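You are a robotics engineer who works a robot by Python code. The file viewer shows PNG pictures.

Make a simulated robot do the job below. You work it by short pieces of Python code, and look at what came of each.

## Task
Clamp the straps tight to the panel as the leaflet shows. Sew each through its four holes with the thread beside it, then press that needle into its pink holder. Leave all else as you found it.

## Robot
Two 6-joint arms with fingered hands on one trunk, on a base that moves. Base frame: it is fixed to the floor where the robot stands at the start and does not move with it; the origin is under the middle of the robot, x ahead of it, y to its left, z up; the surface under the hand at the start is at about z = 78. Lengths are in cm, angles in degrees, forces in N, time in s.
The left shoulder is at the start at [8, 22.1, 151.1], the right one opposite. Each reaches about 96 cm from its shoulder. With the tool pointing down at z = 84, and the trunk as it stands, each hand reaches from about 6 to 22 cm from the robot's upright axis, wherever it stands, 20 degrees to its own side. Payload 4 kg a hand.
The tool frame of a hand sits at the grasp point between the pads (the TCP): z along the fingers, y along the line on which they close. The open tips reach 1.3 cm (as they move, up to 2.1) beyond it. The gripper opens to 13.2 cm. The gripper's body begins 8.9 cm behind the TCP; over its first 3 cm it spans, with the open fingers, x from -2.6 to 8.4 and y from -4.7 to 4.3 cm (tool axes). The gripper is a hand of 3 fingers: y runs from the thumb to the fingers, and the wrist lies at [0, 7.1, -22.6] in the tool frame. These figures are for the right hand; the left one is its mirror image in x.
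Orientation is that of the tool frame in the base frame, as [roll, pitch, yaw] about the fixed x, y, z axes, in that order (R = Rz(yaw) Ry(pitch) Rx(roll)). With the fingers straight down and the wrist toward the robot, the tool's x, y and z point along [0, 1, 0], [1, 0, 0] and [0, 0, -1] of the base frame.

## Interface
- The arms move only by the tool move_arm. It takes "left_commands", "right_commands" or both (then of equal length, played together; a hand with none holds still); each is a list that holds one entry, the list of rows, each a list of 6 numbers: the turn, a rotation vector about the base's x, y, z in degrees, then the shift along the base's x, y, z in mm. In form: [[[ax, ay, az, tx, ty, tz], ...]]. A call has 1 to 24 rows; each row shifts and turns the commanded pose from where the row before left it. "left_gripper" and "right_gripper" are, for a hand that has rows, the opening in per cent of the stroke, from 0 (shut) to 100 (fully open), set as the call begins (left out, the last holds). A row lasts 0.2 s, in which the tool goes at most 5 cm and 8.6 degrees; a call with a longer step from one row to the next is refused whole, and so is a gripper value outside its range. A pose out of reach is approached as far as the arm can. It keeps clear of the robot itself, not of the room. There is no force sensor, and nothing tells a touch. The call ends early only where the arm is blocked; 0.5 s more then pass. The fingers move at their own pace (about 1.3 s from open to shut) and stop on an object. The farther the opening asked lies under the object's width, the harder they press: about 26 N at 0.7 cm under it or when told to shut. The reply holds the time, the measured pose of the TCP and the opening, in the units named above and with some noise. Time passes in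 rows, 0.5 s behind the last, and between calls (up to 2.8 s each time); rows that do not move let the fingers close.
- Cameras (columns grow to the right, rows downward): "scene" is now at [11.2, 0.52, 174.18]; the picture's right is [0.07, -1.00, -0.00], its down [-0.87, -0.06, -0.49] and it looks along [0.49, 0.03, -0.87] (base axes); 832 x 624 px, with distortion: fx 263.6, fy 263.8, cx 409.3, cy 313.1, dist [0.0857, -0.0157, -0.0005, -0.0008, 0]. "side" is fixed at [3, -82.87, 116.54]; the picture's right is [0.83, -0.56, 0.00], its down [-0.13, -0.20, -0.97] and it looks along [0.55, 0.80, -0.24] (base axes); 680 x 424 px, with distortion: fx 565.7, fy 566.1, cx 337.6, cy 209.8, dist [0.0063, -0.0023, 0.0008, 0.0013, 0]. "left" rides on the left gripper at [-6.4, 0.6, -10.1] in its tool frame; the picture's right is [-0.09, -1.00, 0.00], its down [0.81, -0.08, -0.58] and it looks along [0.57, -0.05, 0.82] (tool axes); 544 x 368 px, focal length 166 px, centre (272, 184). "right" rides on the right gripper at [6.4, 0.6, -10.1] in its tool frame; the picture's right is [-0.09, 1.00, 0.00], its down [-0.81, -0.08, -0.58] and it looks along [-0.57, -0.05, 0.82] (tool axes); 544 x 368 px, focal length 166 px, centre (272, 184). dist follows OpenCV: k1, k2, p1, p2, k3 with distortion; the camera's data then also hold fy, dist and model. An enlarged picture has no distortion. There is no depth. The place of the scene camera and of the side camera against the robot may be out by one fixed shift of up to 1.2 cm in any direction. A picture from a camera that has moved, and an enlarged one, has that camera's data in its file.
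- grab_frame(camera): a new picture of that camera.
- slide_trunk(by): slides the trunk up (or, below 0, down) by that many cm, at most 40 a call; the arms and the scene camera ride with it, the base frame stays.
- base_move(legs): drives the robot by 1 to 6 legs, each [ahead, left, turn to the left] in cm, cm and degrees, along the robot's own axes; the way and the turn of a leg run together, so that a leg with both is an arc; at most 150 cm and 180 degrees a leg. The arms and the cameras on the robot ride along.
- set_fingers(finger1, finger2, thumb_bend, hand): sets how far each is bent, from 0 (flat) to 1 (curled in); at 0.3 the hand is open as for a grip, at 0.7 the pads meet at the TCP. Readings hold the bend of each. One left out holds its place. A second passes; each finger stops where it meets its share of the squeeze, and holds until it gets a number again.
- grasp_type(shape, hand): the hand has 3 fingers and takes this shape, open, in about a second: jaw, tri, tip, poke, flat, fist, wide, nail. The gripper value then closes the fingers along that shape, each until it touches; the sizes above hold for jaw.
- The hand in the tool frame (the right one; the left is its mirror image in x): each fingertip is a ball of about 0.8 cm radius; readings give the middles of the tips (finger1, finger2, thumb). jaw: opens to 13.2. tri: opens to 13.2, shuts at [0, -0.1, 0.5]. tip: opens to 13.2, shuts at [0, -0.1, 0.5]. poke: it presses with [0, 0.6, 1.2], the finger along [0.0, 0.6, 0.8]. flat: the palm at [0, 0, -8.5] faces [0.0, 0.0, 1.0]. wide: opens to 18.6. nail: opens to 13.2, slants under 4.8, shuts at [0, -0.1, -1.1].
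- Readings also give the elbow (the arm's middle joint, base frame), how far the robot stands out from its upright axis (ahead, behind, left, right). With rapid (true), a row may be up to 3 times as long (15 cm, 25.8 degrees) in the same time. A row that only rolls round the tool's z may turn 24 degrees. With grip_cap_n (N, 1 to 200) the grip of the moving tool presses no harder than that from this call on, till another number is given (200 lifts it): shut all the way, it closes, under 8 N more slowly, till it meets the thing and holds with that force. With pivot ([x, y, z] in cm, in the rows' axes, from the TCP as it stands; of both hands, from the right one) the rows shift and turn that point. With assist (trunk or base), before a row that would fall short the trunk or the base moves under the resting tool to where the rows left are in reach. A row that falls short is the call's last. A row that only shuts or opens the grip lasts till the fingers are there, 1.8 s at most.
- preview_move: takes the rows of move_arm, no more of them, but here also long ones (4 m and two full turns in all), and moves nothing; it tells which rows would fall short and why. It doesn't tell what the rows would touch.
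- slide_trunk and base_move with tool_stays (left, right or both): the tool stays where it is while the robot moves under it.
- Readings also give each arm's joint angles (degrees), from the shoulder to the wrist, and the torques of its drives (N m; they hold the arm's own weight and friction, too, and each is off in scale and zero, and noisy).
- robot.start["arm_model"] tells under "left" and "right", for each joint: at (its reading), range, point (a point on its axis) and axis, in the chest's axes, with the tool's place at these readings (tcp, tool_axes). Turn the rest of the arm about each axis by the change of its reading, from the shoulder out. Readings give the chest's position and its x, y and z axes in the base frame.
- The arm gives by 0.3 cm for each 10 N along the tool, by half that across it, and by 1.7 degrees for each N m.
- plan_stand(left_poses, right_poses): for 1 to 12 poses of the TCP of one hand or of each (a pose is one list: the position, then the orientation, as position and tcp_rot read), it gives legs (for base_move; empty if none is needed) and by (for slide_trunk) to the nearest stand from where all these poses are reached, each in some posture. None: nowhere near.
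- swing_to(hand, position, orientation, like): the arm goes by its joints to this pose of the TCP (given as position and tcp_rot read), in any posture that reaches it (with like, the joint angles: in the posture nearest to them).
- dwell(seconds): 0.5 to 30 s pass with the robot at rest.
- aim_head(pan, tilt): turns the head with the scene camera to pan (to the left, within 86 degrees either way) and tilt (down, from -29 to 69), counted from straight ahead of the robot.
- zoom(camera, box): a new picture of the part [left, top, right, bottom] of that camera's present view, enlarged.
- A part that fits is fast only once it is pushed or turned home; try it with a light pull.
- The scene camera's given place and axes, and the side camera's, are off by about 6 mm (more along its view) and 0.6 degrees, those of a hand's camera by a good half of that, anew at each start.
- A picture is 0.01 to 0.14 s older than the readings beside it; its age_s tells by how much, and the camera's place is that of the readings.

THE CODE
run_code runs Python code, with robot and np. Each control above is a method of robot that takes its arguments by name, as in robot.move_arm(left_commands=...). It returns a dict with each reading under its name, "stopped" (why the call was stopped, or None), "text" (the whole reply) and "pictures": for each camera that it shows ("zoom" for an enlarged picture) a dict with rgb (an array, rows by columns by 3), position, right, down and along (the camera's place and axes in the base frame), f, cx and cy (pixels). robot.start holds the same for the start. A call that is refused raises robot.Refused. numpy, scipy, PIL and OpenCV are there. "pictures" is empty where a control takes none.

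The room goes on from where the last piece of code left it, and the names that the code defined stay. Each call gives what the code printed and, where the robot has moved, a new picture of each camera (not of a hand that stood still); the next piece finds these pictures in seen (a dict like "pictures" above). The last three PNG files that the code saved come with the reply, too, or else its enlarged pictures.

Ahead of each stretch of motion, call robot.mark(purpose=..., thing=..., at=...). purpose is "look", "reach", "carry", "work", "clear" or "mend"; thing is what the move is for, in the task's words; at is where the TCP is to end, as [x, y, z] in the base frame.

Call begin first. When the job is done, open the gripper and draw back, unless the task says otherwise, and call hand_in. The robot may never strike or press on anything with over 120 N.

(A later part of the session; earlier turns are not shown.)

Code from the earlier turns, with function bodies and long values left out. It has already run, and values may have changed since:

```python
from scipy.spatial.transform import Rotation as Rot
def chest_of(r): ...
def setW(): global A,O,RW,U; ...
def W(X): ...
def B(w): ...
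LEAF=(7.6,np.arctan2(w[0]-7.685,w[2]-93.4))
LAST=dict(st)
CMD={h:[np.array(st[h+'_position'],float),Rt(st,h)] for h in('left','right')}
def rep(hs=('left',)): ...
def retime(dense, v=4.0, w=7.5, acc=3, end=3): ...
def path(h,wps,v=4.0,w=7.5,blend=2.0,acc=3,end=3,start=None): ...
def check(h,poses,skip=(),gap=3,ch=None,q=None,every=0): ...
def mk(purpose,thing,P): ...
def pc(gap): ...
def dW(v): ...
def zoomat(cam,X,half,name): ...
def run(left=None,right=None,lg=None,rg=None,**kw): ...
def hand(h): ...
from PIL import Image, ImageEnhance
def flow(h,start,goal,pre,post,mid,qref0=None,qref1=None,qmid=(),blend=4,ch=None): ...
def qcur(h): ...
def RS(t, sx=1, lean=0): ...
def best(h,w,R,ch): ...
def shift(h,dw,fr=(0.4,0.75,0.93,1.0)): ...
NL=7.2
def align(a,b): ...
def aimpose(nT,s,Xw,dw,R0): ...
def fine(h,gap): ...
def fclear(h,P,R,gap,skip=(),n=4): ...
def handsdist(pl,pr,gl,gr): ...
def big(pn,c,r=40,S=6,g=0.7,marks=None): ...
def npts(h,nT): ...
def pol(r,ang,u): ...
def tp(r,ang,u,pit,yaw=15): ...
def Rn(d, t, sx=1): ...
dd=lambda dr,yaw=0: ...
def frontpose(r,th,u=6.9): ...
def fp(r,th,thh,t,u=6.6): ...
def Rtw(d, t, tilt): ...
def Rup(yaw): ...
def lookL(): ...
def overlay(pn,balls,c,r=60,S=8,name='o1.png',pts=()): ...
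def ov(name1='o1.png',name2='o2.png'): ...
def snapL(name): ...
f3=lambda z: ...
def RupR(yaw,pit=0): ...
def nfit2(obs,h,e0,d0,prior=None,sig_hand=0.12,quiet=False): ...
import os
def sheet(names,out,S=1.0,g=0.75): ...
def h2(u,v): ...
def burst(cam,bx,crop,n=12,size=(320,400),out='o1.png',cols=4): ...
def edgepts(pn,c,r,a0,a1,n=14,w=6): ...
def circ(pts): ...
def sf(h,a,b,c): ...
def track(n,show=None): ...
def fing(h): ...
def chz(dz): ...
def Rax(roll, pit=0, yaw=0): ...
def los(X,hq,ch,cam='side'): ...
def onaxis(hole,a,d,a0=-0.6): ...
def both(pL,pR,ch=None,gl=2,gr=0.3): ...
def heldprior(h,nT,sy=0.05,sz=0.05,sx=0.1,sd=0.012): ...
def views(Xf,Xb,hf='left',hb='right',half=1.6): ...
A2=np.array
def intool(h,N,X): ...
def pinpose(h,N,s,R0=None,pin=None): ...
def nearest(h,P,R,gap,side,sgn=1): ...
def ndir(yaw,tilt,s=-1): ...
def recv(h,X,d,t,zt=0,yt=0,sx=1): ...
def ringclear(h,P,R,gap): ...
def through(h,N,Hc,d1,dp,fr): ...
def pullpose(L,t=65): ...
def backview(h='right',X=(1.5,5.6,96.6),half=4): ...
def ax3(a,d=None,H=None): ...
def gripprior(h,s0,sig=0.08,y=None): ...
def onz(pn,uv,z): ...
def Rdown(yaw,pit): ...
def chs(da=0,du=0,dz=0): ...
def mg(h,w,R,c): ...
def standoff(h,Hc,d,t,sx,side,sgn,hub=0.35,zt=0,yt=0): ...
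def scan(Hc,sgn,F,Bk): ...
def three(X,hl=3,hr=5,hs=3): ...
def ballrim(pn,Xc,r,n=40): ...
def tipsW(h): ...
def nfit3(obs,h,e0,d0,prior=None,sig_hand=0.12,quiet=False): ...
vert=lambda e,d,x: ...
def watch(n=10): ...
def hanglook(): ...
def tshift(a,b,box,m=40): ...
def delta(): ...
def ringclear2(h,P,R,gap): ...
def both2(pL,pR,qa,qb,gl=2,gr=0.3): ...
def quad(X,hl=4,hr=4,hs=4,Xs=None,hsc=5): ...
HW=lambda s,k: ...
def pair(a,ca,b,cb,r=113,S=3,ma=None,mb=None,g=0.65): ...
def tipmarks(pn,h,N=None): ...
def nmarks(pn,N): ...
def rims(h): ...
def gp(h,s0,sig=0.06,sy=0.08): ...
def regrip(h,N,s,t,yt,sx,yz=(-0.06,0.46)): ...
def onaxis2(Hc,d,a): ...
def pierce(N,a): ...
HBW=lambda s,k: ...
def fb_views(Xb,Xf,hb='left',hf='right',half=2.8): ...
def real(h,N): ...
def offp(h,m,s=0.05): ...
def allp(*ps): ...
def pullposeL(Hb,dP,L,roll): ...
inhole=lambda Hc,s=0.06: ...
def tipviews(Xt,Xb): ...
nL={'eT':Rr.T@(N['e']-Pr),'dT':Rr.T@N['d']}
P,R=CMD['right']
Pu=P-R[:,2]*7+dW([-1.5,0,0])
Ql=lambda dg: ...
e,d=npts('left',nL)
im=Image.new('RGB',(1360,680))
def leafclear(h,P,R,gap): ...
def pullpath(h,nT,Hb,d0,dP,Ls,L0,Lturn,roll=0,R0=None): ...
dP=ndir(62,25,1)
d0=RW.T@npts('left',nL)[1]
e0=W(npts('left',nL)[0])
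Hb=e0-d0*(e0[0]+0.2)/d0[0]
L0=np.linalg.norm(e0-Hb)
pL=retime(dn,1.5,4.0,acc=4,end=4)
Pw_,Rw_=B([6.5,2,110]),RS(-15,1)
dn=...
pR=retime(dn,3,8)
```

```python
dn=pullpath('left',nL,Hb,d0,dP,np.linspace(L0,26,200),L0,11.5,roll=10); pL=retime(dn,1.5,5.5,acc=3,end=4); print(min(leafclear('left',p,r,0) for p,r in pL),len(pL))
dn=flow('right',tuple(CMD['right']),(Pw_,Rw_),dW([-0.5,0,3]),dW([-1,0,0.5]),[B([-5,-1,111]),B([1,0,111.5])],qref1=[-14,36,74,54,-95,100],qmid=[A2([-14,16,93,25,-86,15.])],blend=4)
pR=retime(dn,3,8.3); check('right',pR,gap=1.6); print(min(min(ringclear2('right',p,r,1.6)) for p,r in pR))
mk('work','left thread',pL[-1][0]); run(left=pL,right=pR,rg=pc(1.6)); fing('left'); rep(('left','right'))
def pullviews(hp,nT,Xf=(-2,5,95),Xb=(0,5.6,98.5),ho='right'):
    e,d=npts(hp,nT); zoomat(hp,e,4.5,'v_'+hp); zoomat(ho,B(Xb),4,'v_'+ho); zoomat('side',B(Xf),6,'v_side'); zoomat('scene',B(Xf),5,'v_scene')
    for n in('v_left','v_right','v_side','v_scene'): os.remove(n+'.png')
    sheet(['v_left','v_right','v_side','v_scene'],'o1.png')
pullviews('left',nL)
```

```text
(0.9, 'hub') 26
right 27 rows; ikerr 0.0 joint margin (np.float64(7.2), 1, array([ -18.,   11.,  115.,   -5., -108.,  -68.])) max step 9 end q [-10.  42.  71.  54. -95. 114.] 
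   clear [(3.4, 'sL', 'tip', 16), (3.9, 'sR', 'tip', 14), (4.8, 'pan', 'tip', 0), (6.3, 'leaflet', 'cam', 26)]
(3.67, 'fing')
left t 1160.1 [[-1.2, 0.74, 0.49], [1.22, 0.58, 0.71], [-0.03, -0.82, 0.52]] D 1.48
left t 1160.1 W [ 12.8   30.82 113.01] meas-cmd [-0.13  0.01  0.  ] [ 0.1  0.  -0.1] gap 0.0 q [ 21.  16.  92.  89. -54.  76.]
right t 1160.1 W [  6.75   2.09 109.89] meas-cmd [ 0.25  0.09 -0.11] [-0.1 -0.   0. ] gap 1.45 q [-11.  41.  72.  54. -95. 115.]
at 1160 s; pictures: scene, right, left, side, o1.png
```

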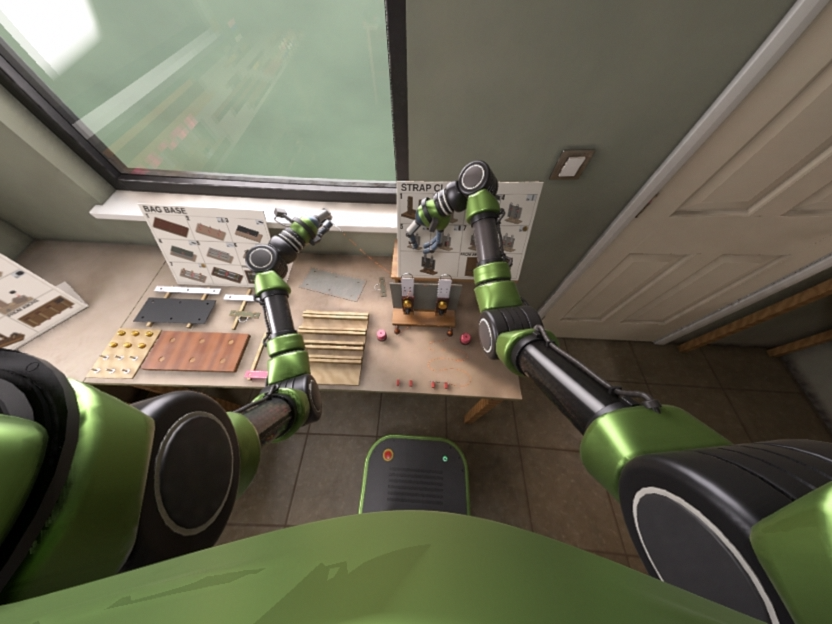

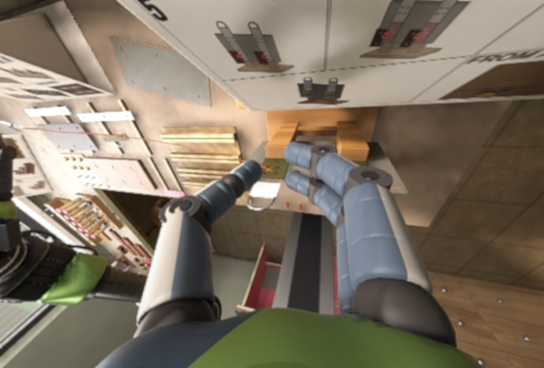

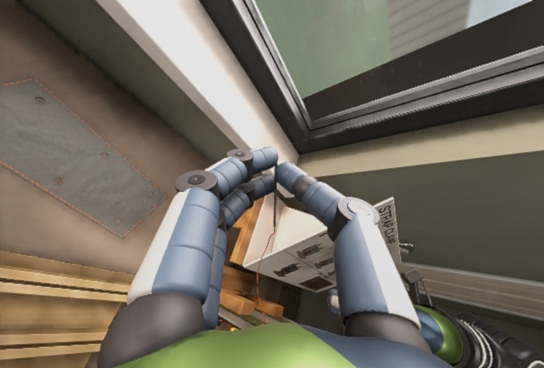

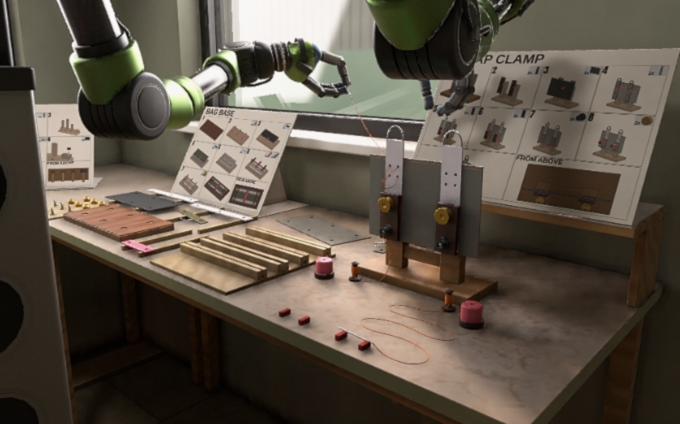

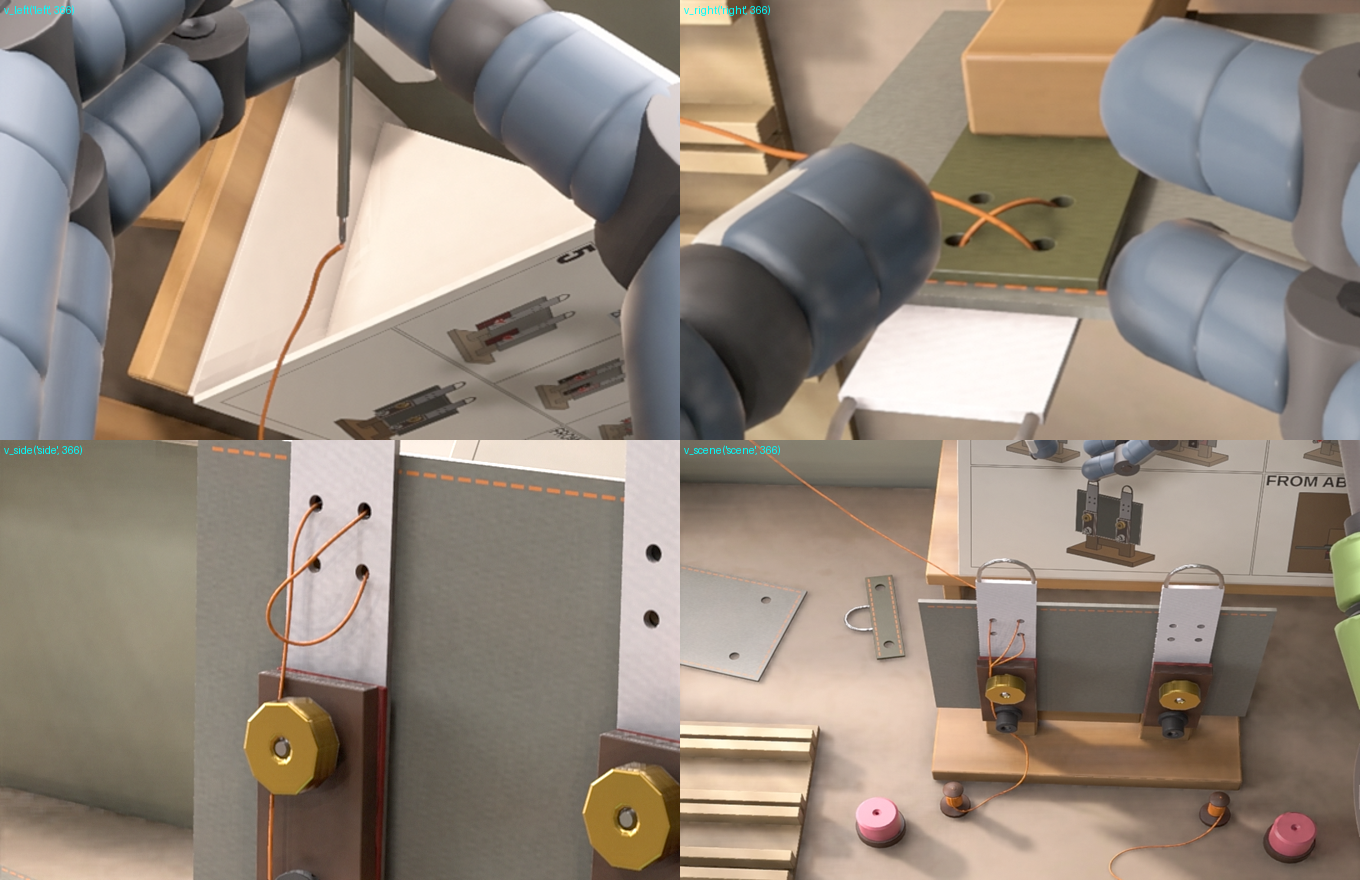

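```python
dv=dP*7.0; pL=shift('left',dv,fr=np.r_[0.06,0.16,0.28,0.4,0.52,0.63,0.73,0.82,0.9,0.96,1.0]); check('left',pL,gap=0,skip=('leaflet',))
mk('work','left thread',pL[-1][0]); run(left=pL); fing('left'); pullviews('left',nL,Xf=(-1,5.5,98))
```

```text
left 11 rows; ikerr 0.0 joint margin (np.float64(56.5), 0, array([ 21.,  17.,  90.,  89., -54.,  75.])) max step 1 end q [ 26.  25.  83.  90. -58.  76.] 
   clear [(7.5, 'wall', 'tip', 10), (11.9, 'sill', 'tip', 0), (23.7, 'sL', 'box', 0), (25.9, 'rack', 'fore', 3)]
left t 1162.8 [[-1.2, 0.74, 0.49], [1.22, 0.58, 0.71], [-0.03, -0.82, 0.52]] D 1.48
at 1163 s; pictures: scene, left, side, o1.png
```

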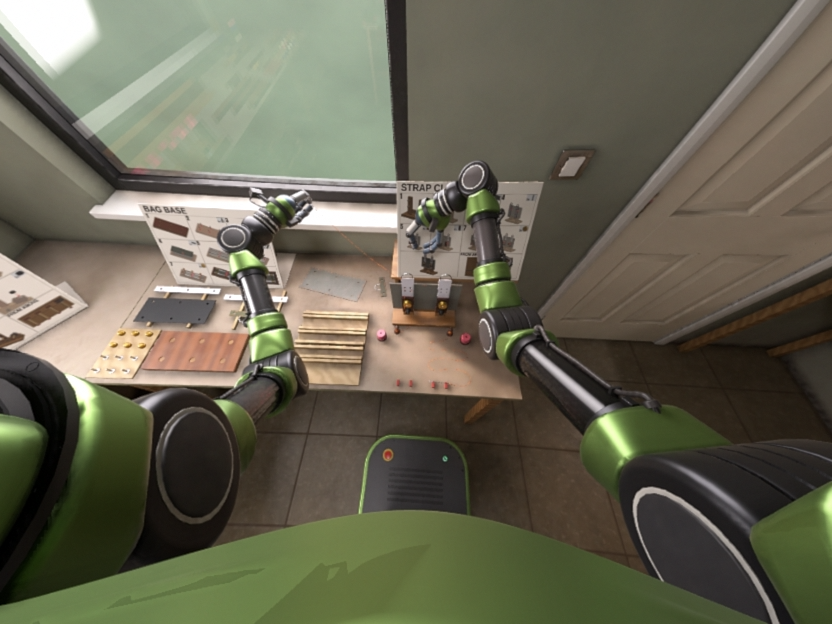

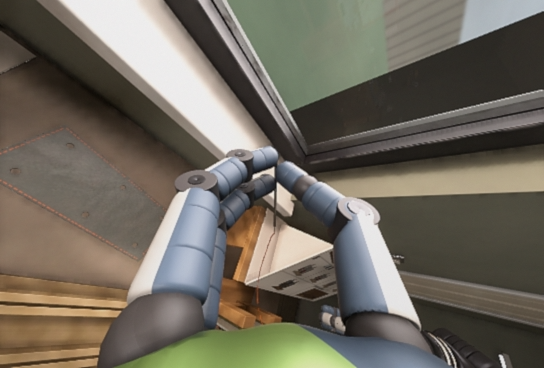

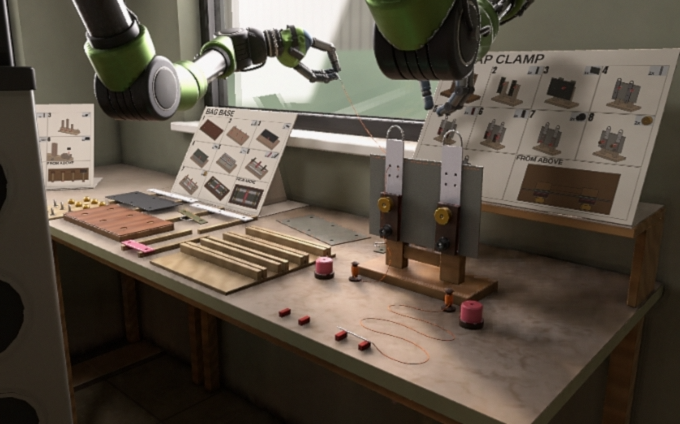

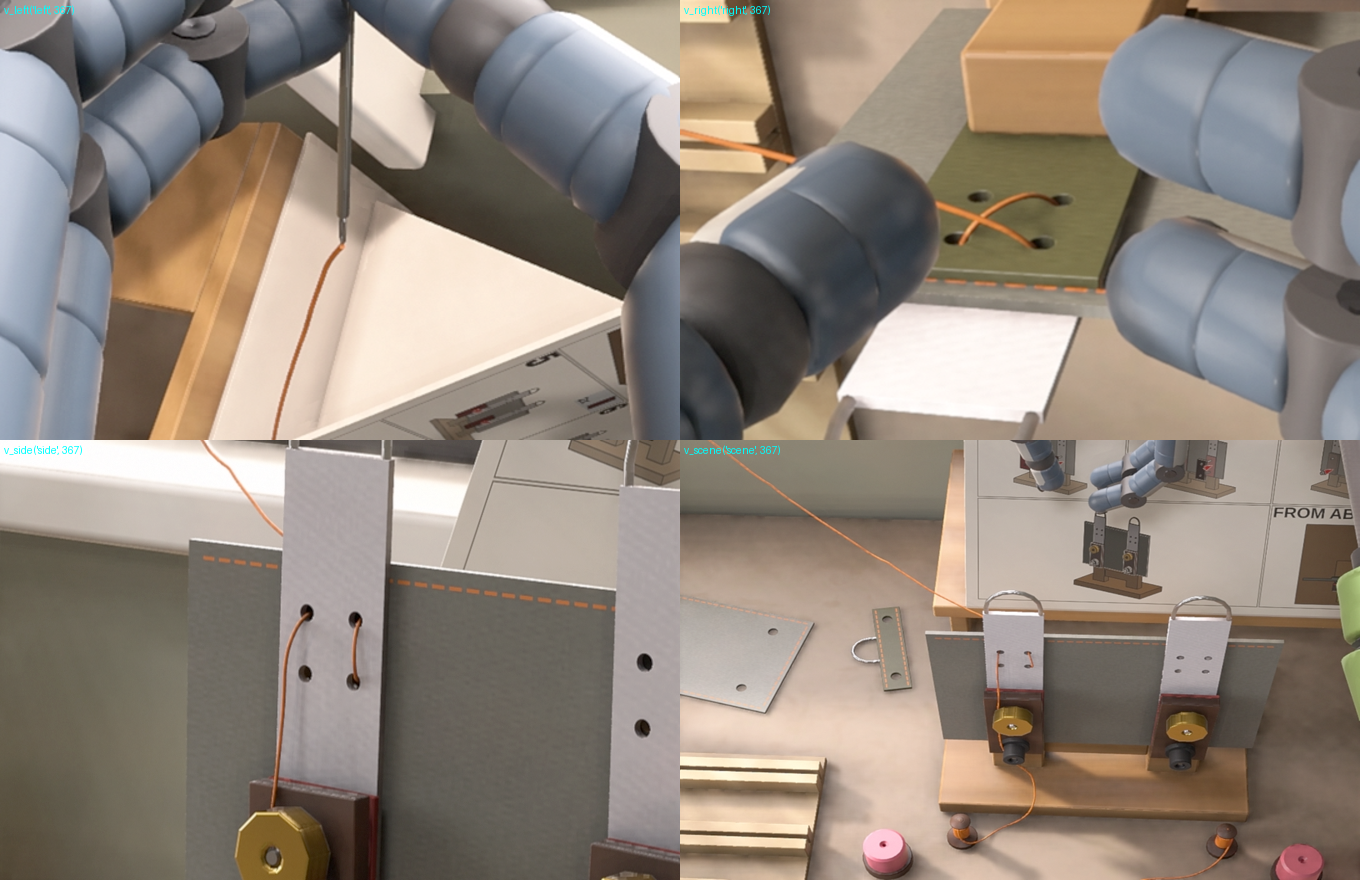

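```python
pL=shift('left',dP*1.5,fr=[0.2,0.45,0.7,0.9,1.0]); run(left=pL); fing('left'); pullviews('left',nL,Xf=(-1,5.5,94))
```

```text
left t 1164.6 [[-1.2, 0.74, 0.49], [1.22, 0.58, 0.71], [-0.03, -0.82, 0.52]] D 1.48
at 1165 s; pictures: scene, left, side, o1.png
```

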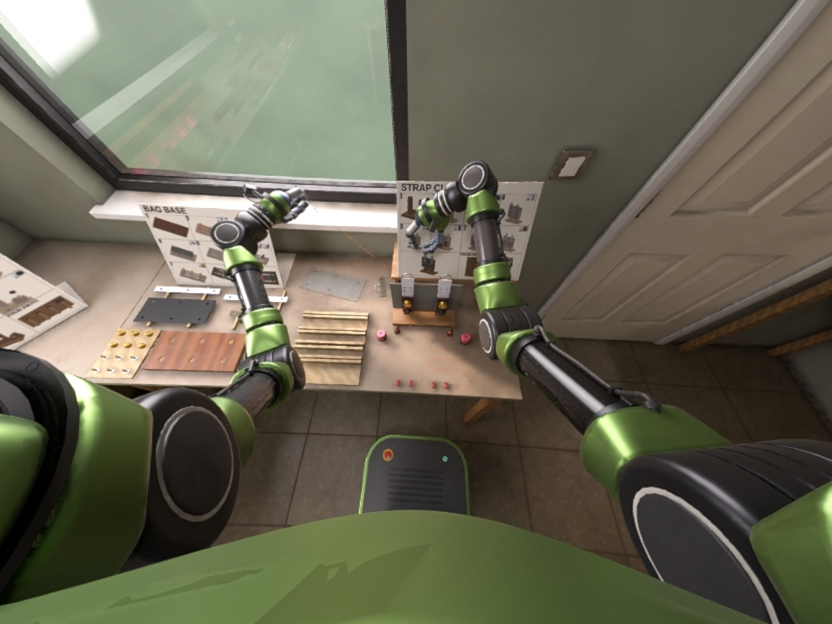

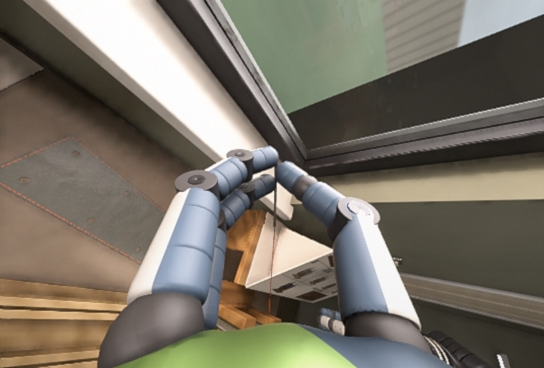

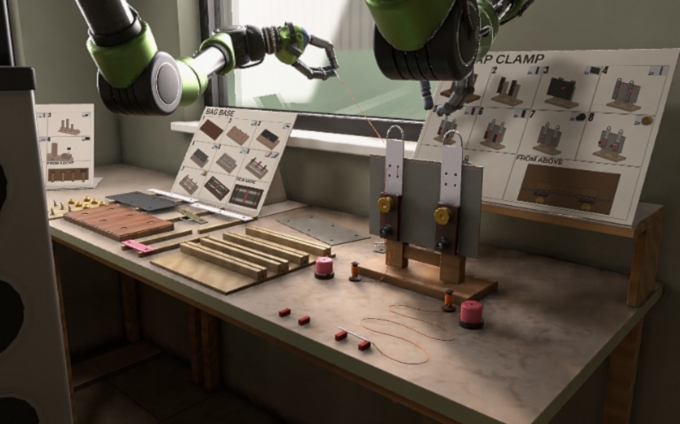

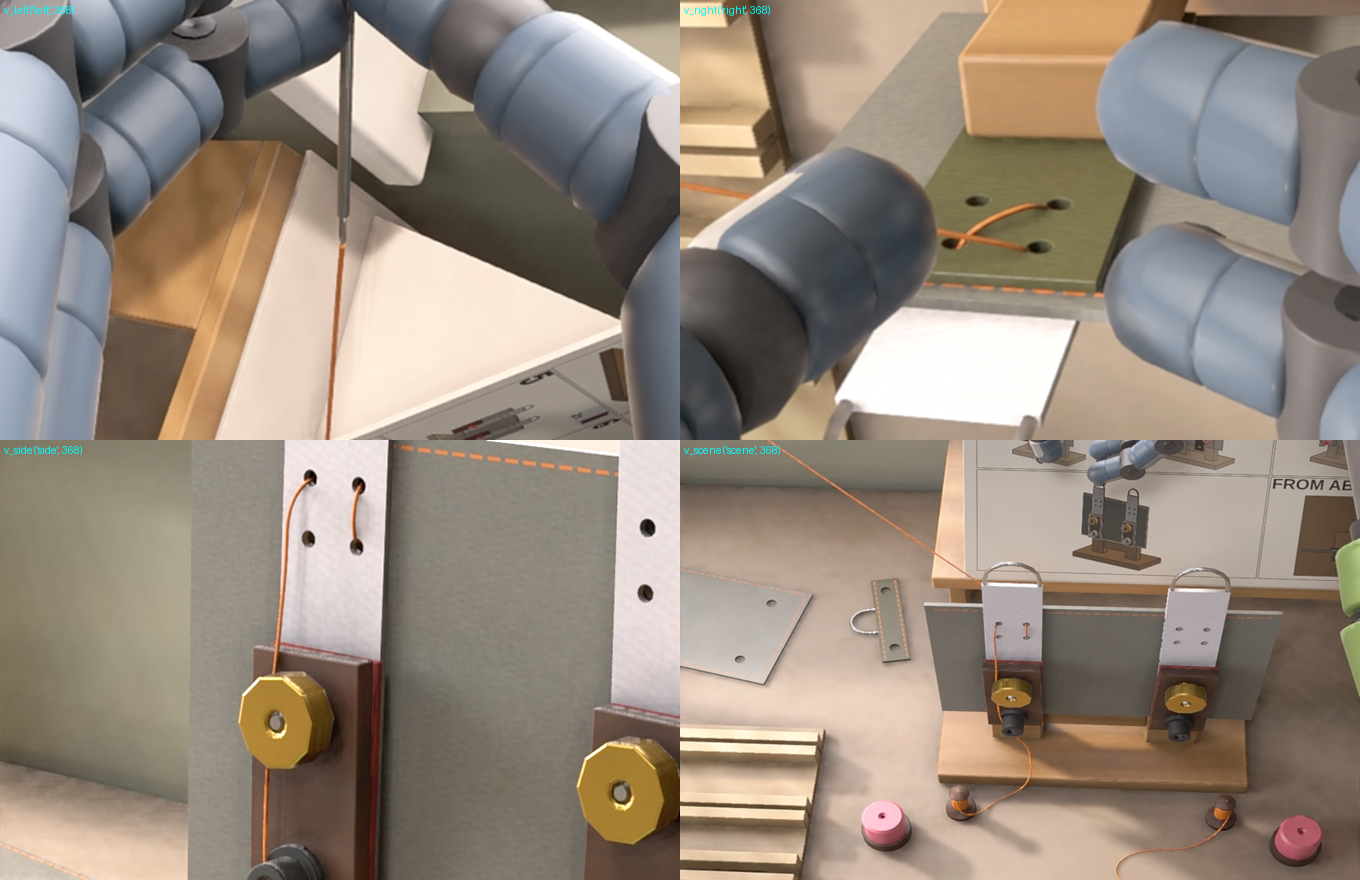

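```python
Hc4=A2([-0.6,6.85,97.47]); ch=chest_of(LAST); out=[]
for yaw in(-4,0,4):
  for tilt in(0,3,6):
    d=ndir(yaw,tilt,1)
    f=[(standoff('left',Hc4,d,t,1,-1,1,yt=yt)[0],t,yt) for t in(50,60) for yt in(3,5)]
    b=[(standoff('right',Hc4,d,t,1,1,1,yt=yt)[0],t,yt) for t in(-5,-15,-30,-45) for yt in(-3,3)]
    print(yaw,tilt,'L',[(float(x[0]),)+x[1:] for x in f],'R',[(float(x[0]),)+x[1:] for x in sorted(b)[:5]])
```

```text
-4 0 L [(2.6, 50, 3), (2.49, 50, 5), (2.61, 60, 3), (2.53, 60, 5)] R [(2.76, -5, -3), (2.78, -30, -3), (2.78, -15, -3), (2.81, -45, -3), (3.06, -5, 3)]
-4 3 L [(2.44, 50, 3), (2.36, 50, 5), (2.47, 60, 3), (2.39, 60, 5)] R [(2.82, -30, -3), (2.84, -15, -3), (2.85, -5, -3), (3.0, -45, -3), (3.14, -5, 3)]
-4 6 L [(2.31, 50, 3), (2.23, 50, 5), (2.34, 60, 3), (2.26, 60, 5)] R [(2.94, -5, -3), (2.95, -15, -3), (3.01, -30, -3), (3.2, -45, -3), (3.23, -5, 3)]
0 0 L [(2.59, 50, 3), (2.52, 50, 5), (2.59, 60, 3), (2.52, 60, 5)] R [(2.59, -45, -3), (2.59, -30, -3), (2.59, -15, -3), (2.59, -5, -3), (2.85, -30, 3)]
0 3 L [(2.46, 50, 3), (2.38, 50, 5), (2.46, 60, 3), (2.38, 60, 5)] R [(2.56, -45, -3), (2.6, -30, -3), (2.64, -15, -3), (2.67, -5, -3), (2.81, -45, 3)]
0 6 L [(2.34, 50, 3), (2.25, 50, 5), (2.33, 60, 3), (2.25, 60, 5)] R [(2.61, -45, -3), (2.63, -30, -3), (2.7, -15, -3), (2.75, -5, -3), (2.96, -45, 3)]
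4 0 L [(2.64, 50, 3), (2.56, 50, 5), (2.61, 60, 3), (2.53, 60, 5)] R [(2.42, -45, -3), (2.42, -30, -3), (2.42, -15, -3), (2.44, -5, -3), (2.66, -30, 3)]
4 3 L [(2.51, 50, 3), (2.43, 50, 5), (2.48, 60, 3), (2.39, 60, 5)] R [(2.39, -45, -3), (2.42, -30, -3), (2.47, -15, -3), (2.5, -5, -3), (2.62, -45, 3)]
4 6 L [(2.39, 50, 3), (2.3, 50, 5), (2.35, 60, 3), (2.28, 60, 5)] R [(2.37, -45, -3), (2.43, -30, -3), (2.52, -15, -3), (2.58, -5, -3), (2.6, -45, 3)]
at 1165 s; pictures: none, as the robot has not moved
```

```python
d4=-ndir(4,5,1); tipH=A2([1.7,8.3,103.0])
PLh,RLh=aimpose(nL,NL,tipH,d4,RW@Rn(-d4,58,1)); PRh,RRh=recv('right',tipH-(NL-1.27)*d4,d4,-30,0,-8,1)
print(best('left',W(PLh),RLh,ch),best('right',W(PRh),RRh,ch),handsdist((PLh,RLh),(PRh,RRh),0,1.6),leafclear('right',PRh,RRh,1.6),ringclear2('left',PLh,RLh,1.6))
P,R=recv('right',onaxis2(Hc4,d4,0.45)-(NL-1.27)*d4,d4,-30,0,-4,1); print('start',best('right',W(P),R,ch),leafclear('right',P,R,0),fclear('right',P,R,0,skip=('leaflet',),n=2))
P,R=recv('right',Hc4-2.35*d4,d4,-30,0,-4,1); print('end',best('right',W(P),R,ch),ringclear2('right',P,R,0),fclear('right',P,R,0,skip=('gL','pan','sL'),n=2))
P2,R2=recv('left',Hc4+2.3*d4,d4,60,0,5,1); print('recv',best('left',W(P2),R2,ch),ringclear2('left',P2,R2,1.6),fclear('left',P2,R2,1.6,skip=('gL','pan','sL'),n=3),handsdist((P2,R2),(P,R),1.6,0))
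dn=flow('left',tuple(CMD['left']),(PLh,RLh),dW([-1.5,-2,-1]),dW([0,2.5,0.5]),[B([6,22,109])],qref1=[10,30,55,90,-100,-100],blend=6)
pL=retime(dn,3,7.5); check('left',pL,gap=0,skip=('leaflet',),every=3)
for p,r in pL[::2]: print(W(p).round(1),'eye',W(p+r@nL['eT']).round(1),'z',(RW.T@r)[:,2].round(1),leafclear('left',p,r,0)[0],round(np.linalg.norm(W(p+r@nL['eT'])-Hb),1))
```

```text
[(14, [2, 26, 83, 18, -101, -87]), (2, [2, 26, 83, -162, 101, 93])] [(27, [-12, 44, 51, 69, -88, 86]), (27, [-12, 44, 51, -111, 88, -94])] (np.float64(0.6), 'hub', 'thumb') (2.0, 'hub') [(0.94, 'hub'), (10.62, 'fing')]
start [(31, [-11, 40, 48, 70, -84, 83]), (31, [-11, 40, 48, -110, 84, -97])] (0.8, 'hub') [(0.8, 'leaflet', 'hub'), (2.4, 'sL', 'box')]
end [(29, [-11, 30, 64, 69, -86, 89]), (29, [-11, 30, 64, -111, 86, -91])] [(0.45, 'thumb'), (1.25, 'wrist')] [(0.6, 'sR', 'wrist'), (1.7, 'postL', 'fing')]
recv [(21, [0, 14, 90, 19, -94, -87]), (3, [0, 14, 90, -161, 94, 93])] [(0.14, 'hub'), (9.12, 'fing')] [(0.8, 'redL', 'thumb'), (1.5, 'nutL', 'thumb'), (2.0, 'postL', 'thumb')] (np.float64(1.2), 'hub', 'thumb')
   0 [ 16.   36.9 116.2] [ 26.  25.  83.  90. -59.  76.] [(7.4, 'wall', 'tip'), (12.8, 'sill', 'tip')]
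   3 [ 13.9  34.  114.8] [ 24.  20.  90.  84. -61.  67.] [(9.4, 'wall', 'tip'), (12.4, 'sill', 'tip')]
   6 [ 12.4  31.7 113.7] [ 21.  16.  94.  76. -66.  50.] [(11.0, 'wall', 'tip'), (12.5, 'sill', 'tip')]
   9 [ 10.8  29.3 112.5] [ 20.  12.  97.  70. -71.  32.] [(12.6, 'wall', 'tip'), (12.8, 'sill', 'tip')]
   12 [  9.2  26.9 111.4] [ 19.  10.  98.  63. -76.  13.] [(13.4, 'sill', 'tip'), (14.2, 'wall', 'tip')]
   15 [  7.7  24.5 110.2] [ 18.  10.  98.  57. -81.  -6.] [(13.1, 'pan', 'finger'), (13.8, 'sL', 'finger')]
   18 [  6.3  21.9 108.9] [ 18.  10.  97.  50. -87. -25.] [(11.8, 'pan', 'finger'), (13.2, 'sL', 'finger')]
   21 [  5.2  19.2 107.6] [ 16.  13.  96.  42. -92. -43.] [(10.4, 'pan', 'tip'), (10.9, 'sL', 'tip')]
   24 [  4.2  16.4 106.2] [ 13.  17.  93.  33. -97. -61.] [(7.6, 'sL', 'tip'), (8.0, 'pan', 'tip')]
   27 [  3.4  13.5 104.8] [   8.   22.   88.   25. -101.  -78.] [(4.6, 'sL', 'tip'), (4.8, 'pan', 'tip')]
   30 [  2.9   9.7 103.6] [   3.   27.   83.   18. -102.  -88.] [(1.5, 'sL', 'tip'), (2.8, 'pan', 'tip')]
left 32 rows; ikerr 0.0 joint margin (np.float64(12.4), 29, array([   5.,   26.,   83.,   19., -103.,  -88.])) max step 6 end q [   2.   26.   83.   18. -101.  -87.] 
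   clear [(1.0, 'sL', 'tip', 31), (2.6, 'pan', 'tip', 31), (2.9, 'gL', 'tip', 31), (7.4, 'wall', 'tip', 0)]
[ 16.   36.9 116.2] eye [ 13.9  32.  113.6] z [ 0.9 -0.2 -0.4] 25.2 33.6
[ 14.5  34.8 115.2] eye [ 12.5  30.3 111.8] z [ 0.9 -0.2 -0.4] 23.0 30.9
[ 13.4  33.2 114.4] eye [ 11.6  29.8 110. ] z [ 0.9 -0.1 -0.4] 21.0 29.4
[ 12.4  31.7 113.7] eye [ 10.8  29.5 108.4] z [ 0.9 -0.1 -0.3] 19.3 28.3
[ 11.3  30.1 112.9] eye [ 10.1  29.3 107.1] z [ 1.  -0.1 -0.3] 17.9 27.5
[ 10.3  28.5 112.2] eye [  9.6  29.1 106.3] z [ 1.  -0.1 -0.2] 17.0 26.9
[  9.2  26.9 111.4] eye [  9.2  28.8 105.7] z [ 1.  -0.2 -0.1] 16.3 26.3
[  8.2  25.3 110.6] eye [  8.9  28.2 105.5] z [ 1.  -0.3 -0.1] 15.2 25.7
[  7.2  23.6 109.8] eye [  8.8  27.3 105.4] z [ 0.9 -0.4 -0.1] 14.1 24.8
[  6.3  21.9 108.9] eye [  8.9  26.1 105.5] z [ 0.9 -0.5 -0.1] 13.0 23.7
[  5.5  20.1 108. ] eye [  9.   24.3 105.5] z [ 0.8 -0.6 -0.1] 11.9 22.3
[  4.8  18.3 107.1] eye [  9.1  22.1 105.6] z [ 0.7 -0.7 -0.2] 10.8 20.5
[  4.2  16.4 106.2] eye [  9.2  19.5 105.4] z [ 0.5 -0.8 -0.3] 9.5 18.3
[  3.6  14.5 105.3] eye [  9.2  16.6 105.1] z [ 0.4 -0.9 -0.4] 8.4 16.0
[  3.1  12.5 104.4] eye [  9.   13.3 104.5] z [ 0.2 -0.9 -0.5] 7.9 13.4
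[  2.9   9.7 103.6] eye [  8.9   9.8 103.8] z [ 0.1 -0.8 -0.5] 7.6 11.2
at 1165 s; pictures: none, as the robot has not moved
```

```python
tipH=A2([0.2,9.5,109.0]); d4h=-ndir(4,6,1)
PLh,RLh=aimpose(nL,NL,tipH,d4h,RW@Rn(-d4h,58,1)); PRh,RRh=recv('right',tipH-(NL-1.27)*d4h,d4h,-32,0,-8,1)
print(best('left',W(PLh),RLh,ch),best('right',W(PRh),RRh,ch),handsdist((PLh,RLh),(PRh,RRh),0,1.6),leafclear('right',PRh,RRh,1.6),ringclear2('left',PLh,RLh,1.6),ringclear2('right',PRh,RRh,1.6))
dn=flow('left',tuple(CMD['left']),(PLh,RLh),dW([-1.5,-2,-0.5]),dW([0,2.0,0.3]),[B([3,22,112])],qref1=[2,26,83,18,-101,-87],blend=8)
pL=retime(dn,3,8); check('left',pL,gap=0,skip=('leaflet',))
for p,r in pL[::3]: print(W(p).round(1),'eye',W(p+r@nL['eT']).round(1),round(np.linalg.norm(W(p+r@nL['eT'])-Hb),1))
PRp=PRh-RRh[:,2]*2.5; pR=path('right',[(PRp,RRh)],v=1.2,w=3); pR=[tuple(CMD['right'])]*(len(pL)-len(pR)-4)+pR; check('right',pR,gap=1.6); both2(pL,pR,qcur('left'),qcur('right'),0,1.6)
```

```text
[(4, [3, 27, 93, 19, -111, -85]), (3, [3, 27, 93, -161, 111, 95])] [(25, [-13, 41, 64, 71, -90, 95]), (25, [-13, 41, 64, -109, 90, -85])] (np.float64(0.7), 'hub', 'thumb') (6.3, 'hub') [(3.26, 'fing'), (12.57, 'fing')] [(5.52, 'hub'), (9.96, 'hub')]
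left 30 rows; ikerr 0.0 joint margin (np.float64(3.9), 27, array([   6.,   26.,   94.,   21., -111.,  -85.])) max step 7 end q [   3.   27.   93.   19. -111.  -85.] 
   clear [(2.3, 'sL', 'tip', 29), (6.8, 'pan', 'tip', 29), (7.5, 'wall', 'tip', 0), (7.6, 'gL', 'tip', 29)]
[ 16.   36.8 116.4] eye [ 13.9  31.9 113.8] 33.6
[ 13.7  34.  115.6] eye [ 11.8  30.1 111.6] 30.4
[ 11.7  31.8 115. ] eye [ 10.2  29.8 109.6] 28.8
[  9.7  29.5 114.3] eye [  9.   29.8 108.4] 27.9
[  7.7  27.3 113.6] eye [  8.1  29.5 108.1] 27.3
[  5.8  24.8 112.9] eye [  7.5  28.5 108.5] 26.3
[  4.   22.2 112.1] eye [  7.2  26.3 109.2] 24.6
[  2.7  19.2 111.4] eye [  7.2  22.8 110. ] 22.0
[  1.9  15.9 110.6] eye [  7.4  18.1 110.4] 18.8
[  1.4  12.4 109.9] eye [  7.4  12.6 110.1] 15.3
right 26 rows; ikerr 0.0 joint margin (np.float64(20.1), 15, array([-10.,  42.,  71.,  54., -95., 114.])) max step 2 end q [-11.  41.  68.  71. -92.  98.] 
   clear [(5.7, 'sL', 'tip', 19), (6.3, 'leaflet', 'cam', 0), (6.3, 'sR', 'tip', 0)]
arms (np.float64(1.2), 'finger', 'tip') [28.5, 26.8, 25.2, 23.7, 22.2, 21.0, 19.8, 18.9, 18.2, 17.6, 17.3, 17.2, 17.2, 17.3, 17.1, 16.8, 15.7, 14.4, 13.0, 11.6, 10.2, 8.7, 7.3, 6.1, 4.9, 3.7, 2.8, 2.0, 1.5, 1.2] 
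 hands [28.1, 26.8, 25.5, 24.0, 22.6, 21.4, 20.3, 19.3, 18.5, 17.9, 17.5, 17.3, 17.2, 17.2, 17.3, 16.8, 15.6, 14.3, 12.8, 11.4, 10.1, 8.8, 7.5, 6.1, 4.8, 3.6, 2.5, 1.6, 1.3, 1.3]
at 1165 s; pictures: none, as the robot has not moved
```

```python
tipH=A2([0.2,8.5,109.0])
for yw,tl in((10,2),(14,2),(18,2)):
    d4h=-ndir(yw,tl,1); PLh,RLh=aimpose(nL,NL,tipH,d4h,RW@Rn(-d4h,58,1)); PRh,RRh=recv('right',tipH-(NL-1.27)*d4h,d4h,-32,0,-8,1)
    print(yw,best('left',W(PLh),RLh,ch)[0],best('right',W(PRh),RRh,ch)[0],leafclear('right',PRh,RRh,1.6),ringclear2('left',PLh,RLh,1.6))
d4h=-ndir(12,2,1); PLh,RLh=aimpose(nL,NL,tipH,d4h,RW@Rn(-d4h,58,1)); PRh,RRh=recv('right',tipH-(NL-1.27)*d4h,d4h,-32,0,-8,1)
dn=flow('left',tuple(CMD['left']),(PLh,RLh),dW([-1.5,-2,-0.5]),dW([0,2.0,0.3]),[B([3,22,112])],qref1=[2,26,83,18,-101,-87],blend=8)
pL=retime(dn,3,8); check('left',pL,gap=0,skip=('leaflet',))
PRp=PRh-RRh[:,2]*2.5; pR=path('right',[(PRp,RRh)],v=1.2,w=3); pR=[tuple(CMD['right'])]*(len(pL)-len(pR)-4)+pR; check('right',pR,gap=1.6); both2(pL,pR,qcur('left'),qcur('right'),0,1.6)
X,r_,t_=fine('right',1.6); print(min(float((np.linalg.norm((PRp+X@RRh.T)[:,None]-np.array([p+r@(nL['eT']+s*nL['dT']) for s in(0,1,2,3,4)])[None],axis=2)-r_[:,None]).min()) for p,r in pL[-10:]))
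```

```text
10 (2, [2, 26, 94, 19, -113, -77]) (19, [-12, 47, 53, 72, -96, 92]) (5.8, 'hub') [(2.64, 'thumb'), (11.63, 'fing')]
14 (3, [2, 25, 96, 18, -112, -73]) (17, [-12, 50, 47, 72, -98, 88]) (5.7, 'hub') [(2.65, 'thumb'), (11.63, 'fing')]
18 (3, [1, 23, 99, 18, -112, -69]) (14, [-13, 54, 40, 72, -101, 84]) (5.7, 'hub') [(2.65, 'thumb'), (11.64, 'fing')]
left 29 rows; ikerr 0.0 joint margin (np.float64(2.0), 26, array([   5.,   25.,   96.,   20., -113.,  -75.])) max step 7 end q [   2.   25.   95.   19. -113.  -75.] 
   clear [(2.0, 'sL', 'tip', 28), (6.3, 'pan', 'tip', 28), (7.3, 'gL', 'tip', 28), (7.5, 'wall', 'tip', 0)]
right 25 rows; ikerr 0.0 joint margin (np.float64(15.9), 24, array([-11.,  49.,  53.,  73., -99.,  93.])) max step 3 end q [-11.  49.  53.  73. -99.  93.] 
   clear [(5.8, 'sL', 'tip', 17), (6.3, 'leaflet', 'cam', 0), (6.3, 'sR', 'tip', 0), (8.6, 'wall', 'wrist', 24)]
arms (np.float64(1.2), 'finger', 'tip') [28.5, 26.8, 25.1, 23.6, 22.1, 20.8, 19.6, 18.7, 17.9, 17.4, 17.0, 16.9, 16.9, 16.9, 16.5, 15.6, 14.1, 12.7, 11.3, 9.8, 8.3, 7.0, 5.7, 4.8, 3.5, 2.5, 1.8, 1.4, 1.2] 
 hands [28.1, 26.8, 25.4, 23.9, 22.5, 21.2, 20.1, 19.1, 18.3, 17.7, 17.2, 17.0, 16.9, 16.8, 16.6, 15.5, 14.0, 12.6, 11.1, 9.9, 8.5, 7.0, 5.7, 4.6, 3.4, 2.3, 1.3, 1.1, 1.3]
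2.029161725926667
at 1165 s; pictures: none, as the robot has not moved
```

```python
tipH=A2([0.4,9,108.5]); d4h=-ndir(3,14,1); PLh,RLh=aimpose(nL,NL,tipH,d4h,RW@Rn(-d4h,58,1)); PRh,RRh=recv('right',tipH-(NL-1.27)*d4h,d4h,-32,0,-8,1)
dn=flow('left',tuple(CMD['left']),(PLh,RLh),dW([-1.5,-2,-0.5]),dW([0,2.0,0.3]),[B([3,22,112])],qref1=[2,26,83,18,-101,-87],blend=8)
pL=retime(dn,3,8); check('left',pL,gap=0,skip=('leaflet',))
PRp=PRh-RRh[:,2]*2.5; pR=path('right',[(PRp,RRh)],v=1.2,w=3); pR=[tuple(CMD['right'])]*(len(pL)-len(pR)-4)+pR; check('right',pR,gap=1.6); both2(pL,pR,qcur('left'),qcur('right'),0,1.6)
mk('carry','left needle',PLh); run(left=pL,right=pR); fing('left'); rep(('left','right'))
e,d=npts('left',nL); quad(e+2*d,3.6,3.6,14,B([3,8,98]),hsc=8)
```

```text
left 30 rows; ikerr 0.0 joint margin (np.float64(10.7), 28, array([   3.,   23.,   97.,   19., -104.,  -89.])) max step 7 end q [   2.   23.   97.   18. -104.  -88.] 
   clear [(1.7, 'sL', 'tip', 29), (6.5, 'pan', 'tip', 29), (7.3, 'gL', 'tip', 29), (7.5, 'wall', 'tip', 0)]
right 26 rows; ikerr 0.0 joint margin (np.float64(20.1), 14, array([-10.,  42.,  71.,  54., -95., 114.])) max step 2 end q [-11.  36.  77.  70. -91.  95.] 
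   clear [(5.7, 'sL', 'tip', 18), (6.3, 'leaflet', 'cam', 0), (6.3, 'sR', 'tip', 0)]
arms (np.float64(1.2), 'finger', 'tip') [28.4, 26.8, 25.1, 23.5, 22.1, 20.8, 19.6, 18.6, 17.9, 17.4, 17.0, 16.9, 17.0, 17.1, 16.9, 16.3, 15.1, 13.8, 12.5, 11.1, 9.8, 8.4, 7.1, 6.0, 4.9, 3.7, 2.8, 2.0, 1.5, 1.2] 
 hands [28.0, 26.8, 25.4, 23.9, 22.5, 21.2, 20.0, 19.1, 18.3, 17.7, 17.3, 17.0, 17.0, 17.0, 17.1, 16.3, 15.0, 13.6, 12.2, 11.0, 9.9, 8.5, 7.2, 6.0, 4.8, 3.6, 2.5, 1.6, 1.3, 1.3]
left t 1171.9 [[-1.2, 0.36, 0.38], [1.19, 0.41, 0.49], [0.02, -0.49, 0.34]] D 0.88
left t 1171.9 W [  1.6    9.27 109.08] meas-cmd [ 0.08 -0.17 -0.06] [-0.2  0.  -0.1] gap 0.0 q [   2.   22.   98.   18. -104.  -88.]
right t 1171.9 W [  5.79   7.74 112.21] meas-cmd [ 0.13  0.12 -0.08] [ 0.1 -0.1 -0.1] gap 1.45 q [-11.  36.  78.  70. -91.  95.]
at 1173 s; pictures: scene, right, left, side, o1.png
```

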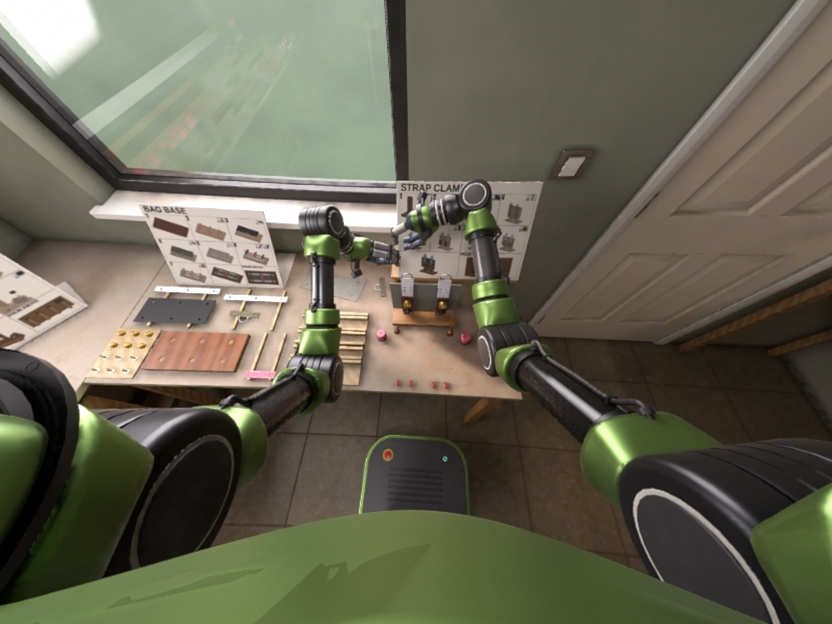

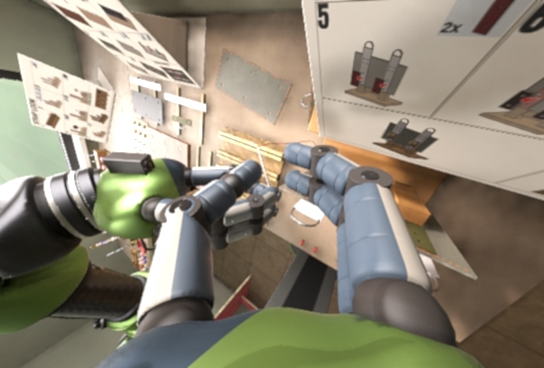

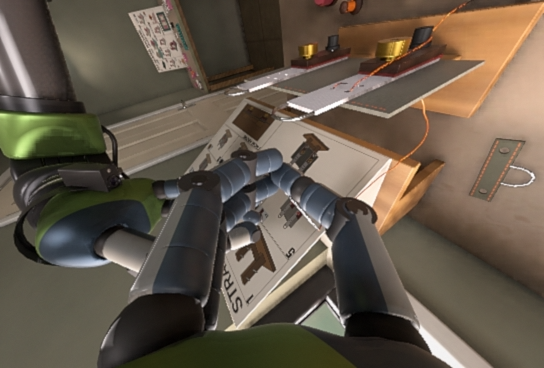

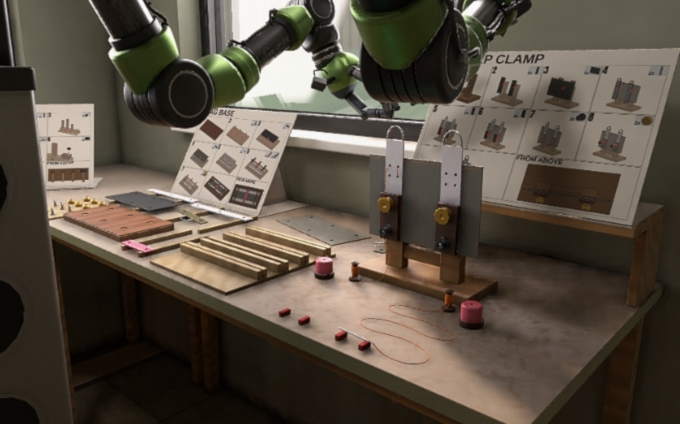

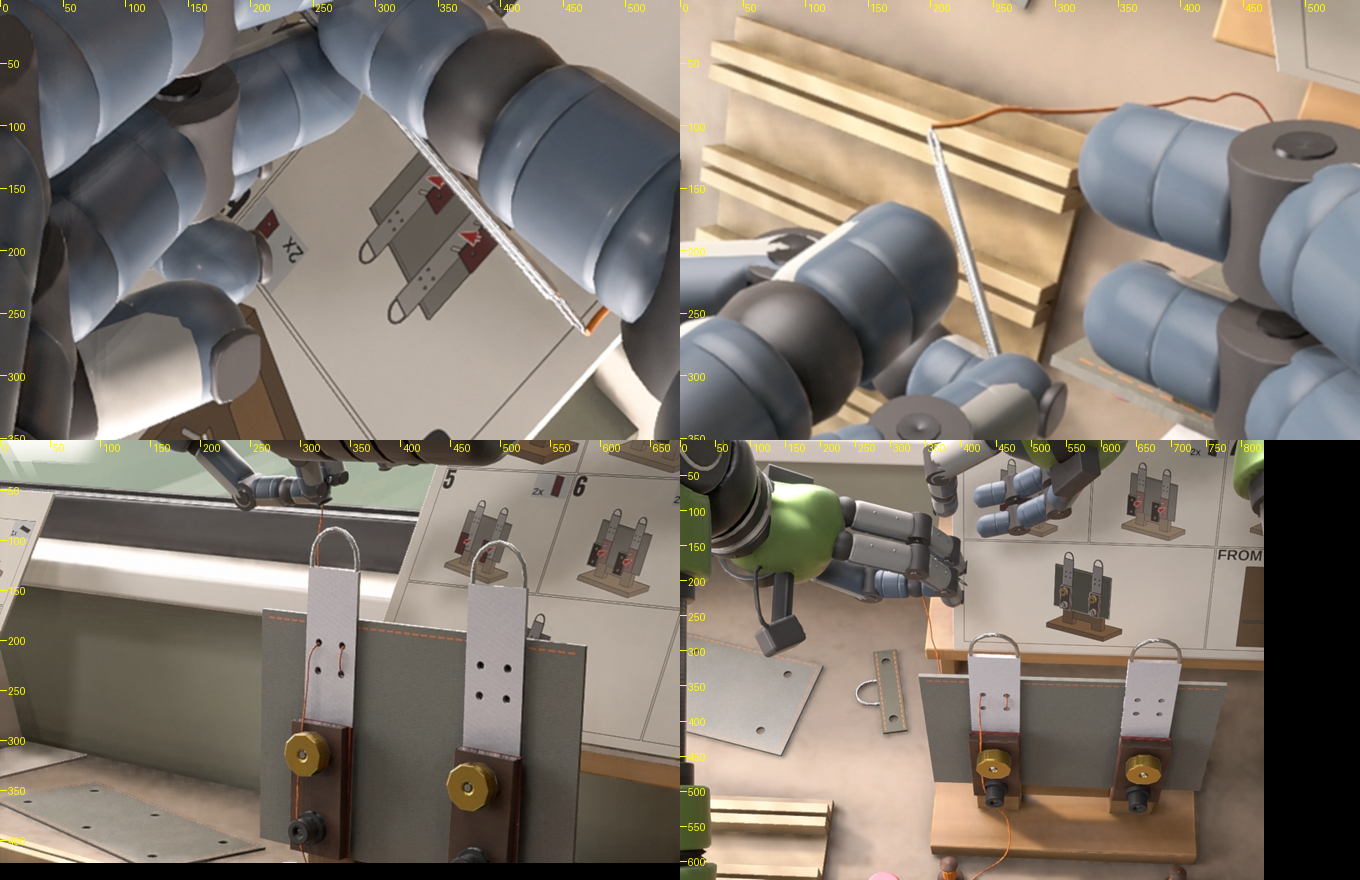

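```python
im=Image.new('RGB',(1360,680)); im.paste(big('v_left',(385,180),r=113,S=3),(0,0)); im.paste(big('v_right',(230,195),r=113,S=3),(680,0)); im.save('o2.png')
obs=[('v_left','eye',(470,266),2),('v_left','on',(325,108),1.5),('v_right','eye',(200,103),2),('v_right','on',(250,280),1.5)]
P,R=hand('left')
N=nfit3(obs,['left','right'],e+R@[-1,-3,0],R@A2([-0.77,0.64,0]),allp(offp('left',[0,-0.04,0],0.07),offp('right',[-0.05,0.12,0.07],0.07)))
print(N['T']['left']['eT'],N['T']['left']['eT']+NL*N['T']['left']['dT'])
```

```text
eye [  5.89  12.48 107.72] tip [  0.85   7.69 109.59] dir [-0.7, -0.665, 0.259] 
  offs L [-0.   -0.04 -0.  ] R [-0.03  0.1   0.05] side [0. 0. 0.] scene [0. 0. 0.] 
  res [-0.  -0.1 -0.  -0.1 -0.1 -0.  -0.1  0.1 -0.   0.2 -0.4 -0.2]
   left tool: s at thumb 6.37 (from tip 0.83) y,z there [0.81 0.62] dir [-0.598, 0.734, 0.322] sd [0.08 0.07 0.09]
   right tool: s at thumb -0.62 (from tip 7.82) y,z there [-1.87  6.7 ] dir [-0.685, 0.212, -0.697] sd [0.05 0.05 0.09]
[ 3.81 -3.87 -1.43] [-0.5   1.41  0.89]
at 1173 s; pictures: o2.png
```

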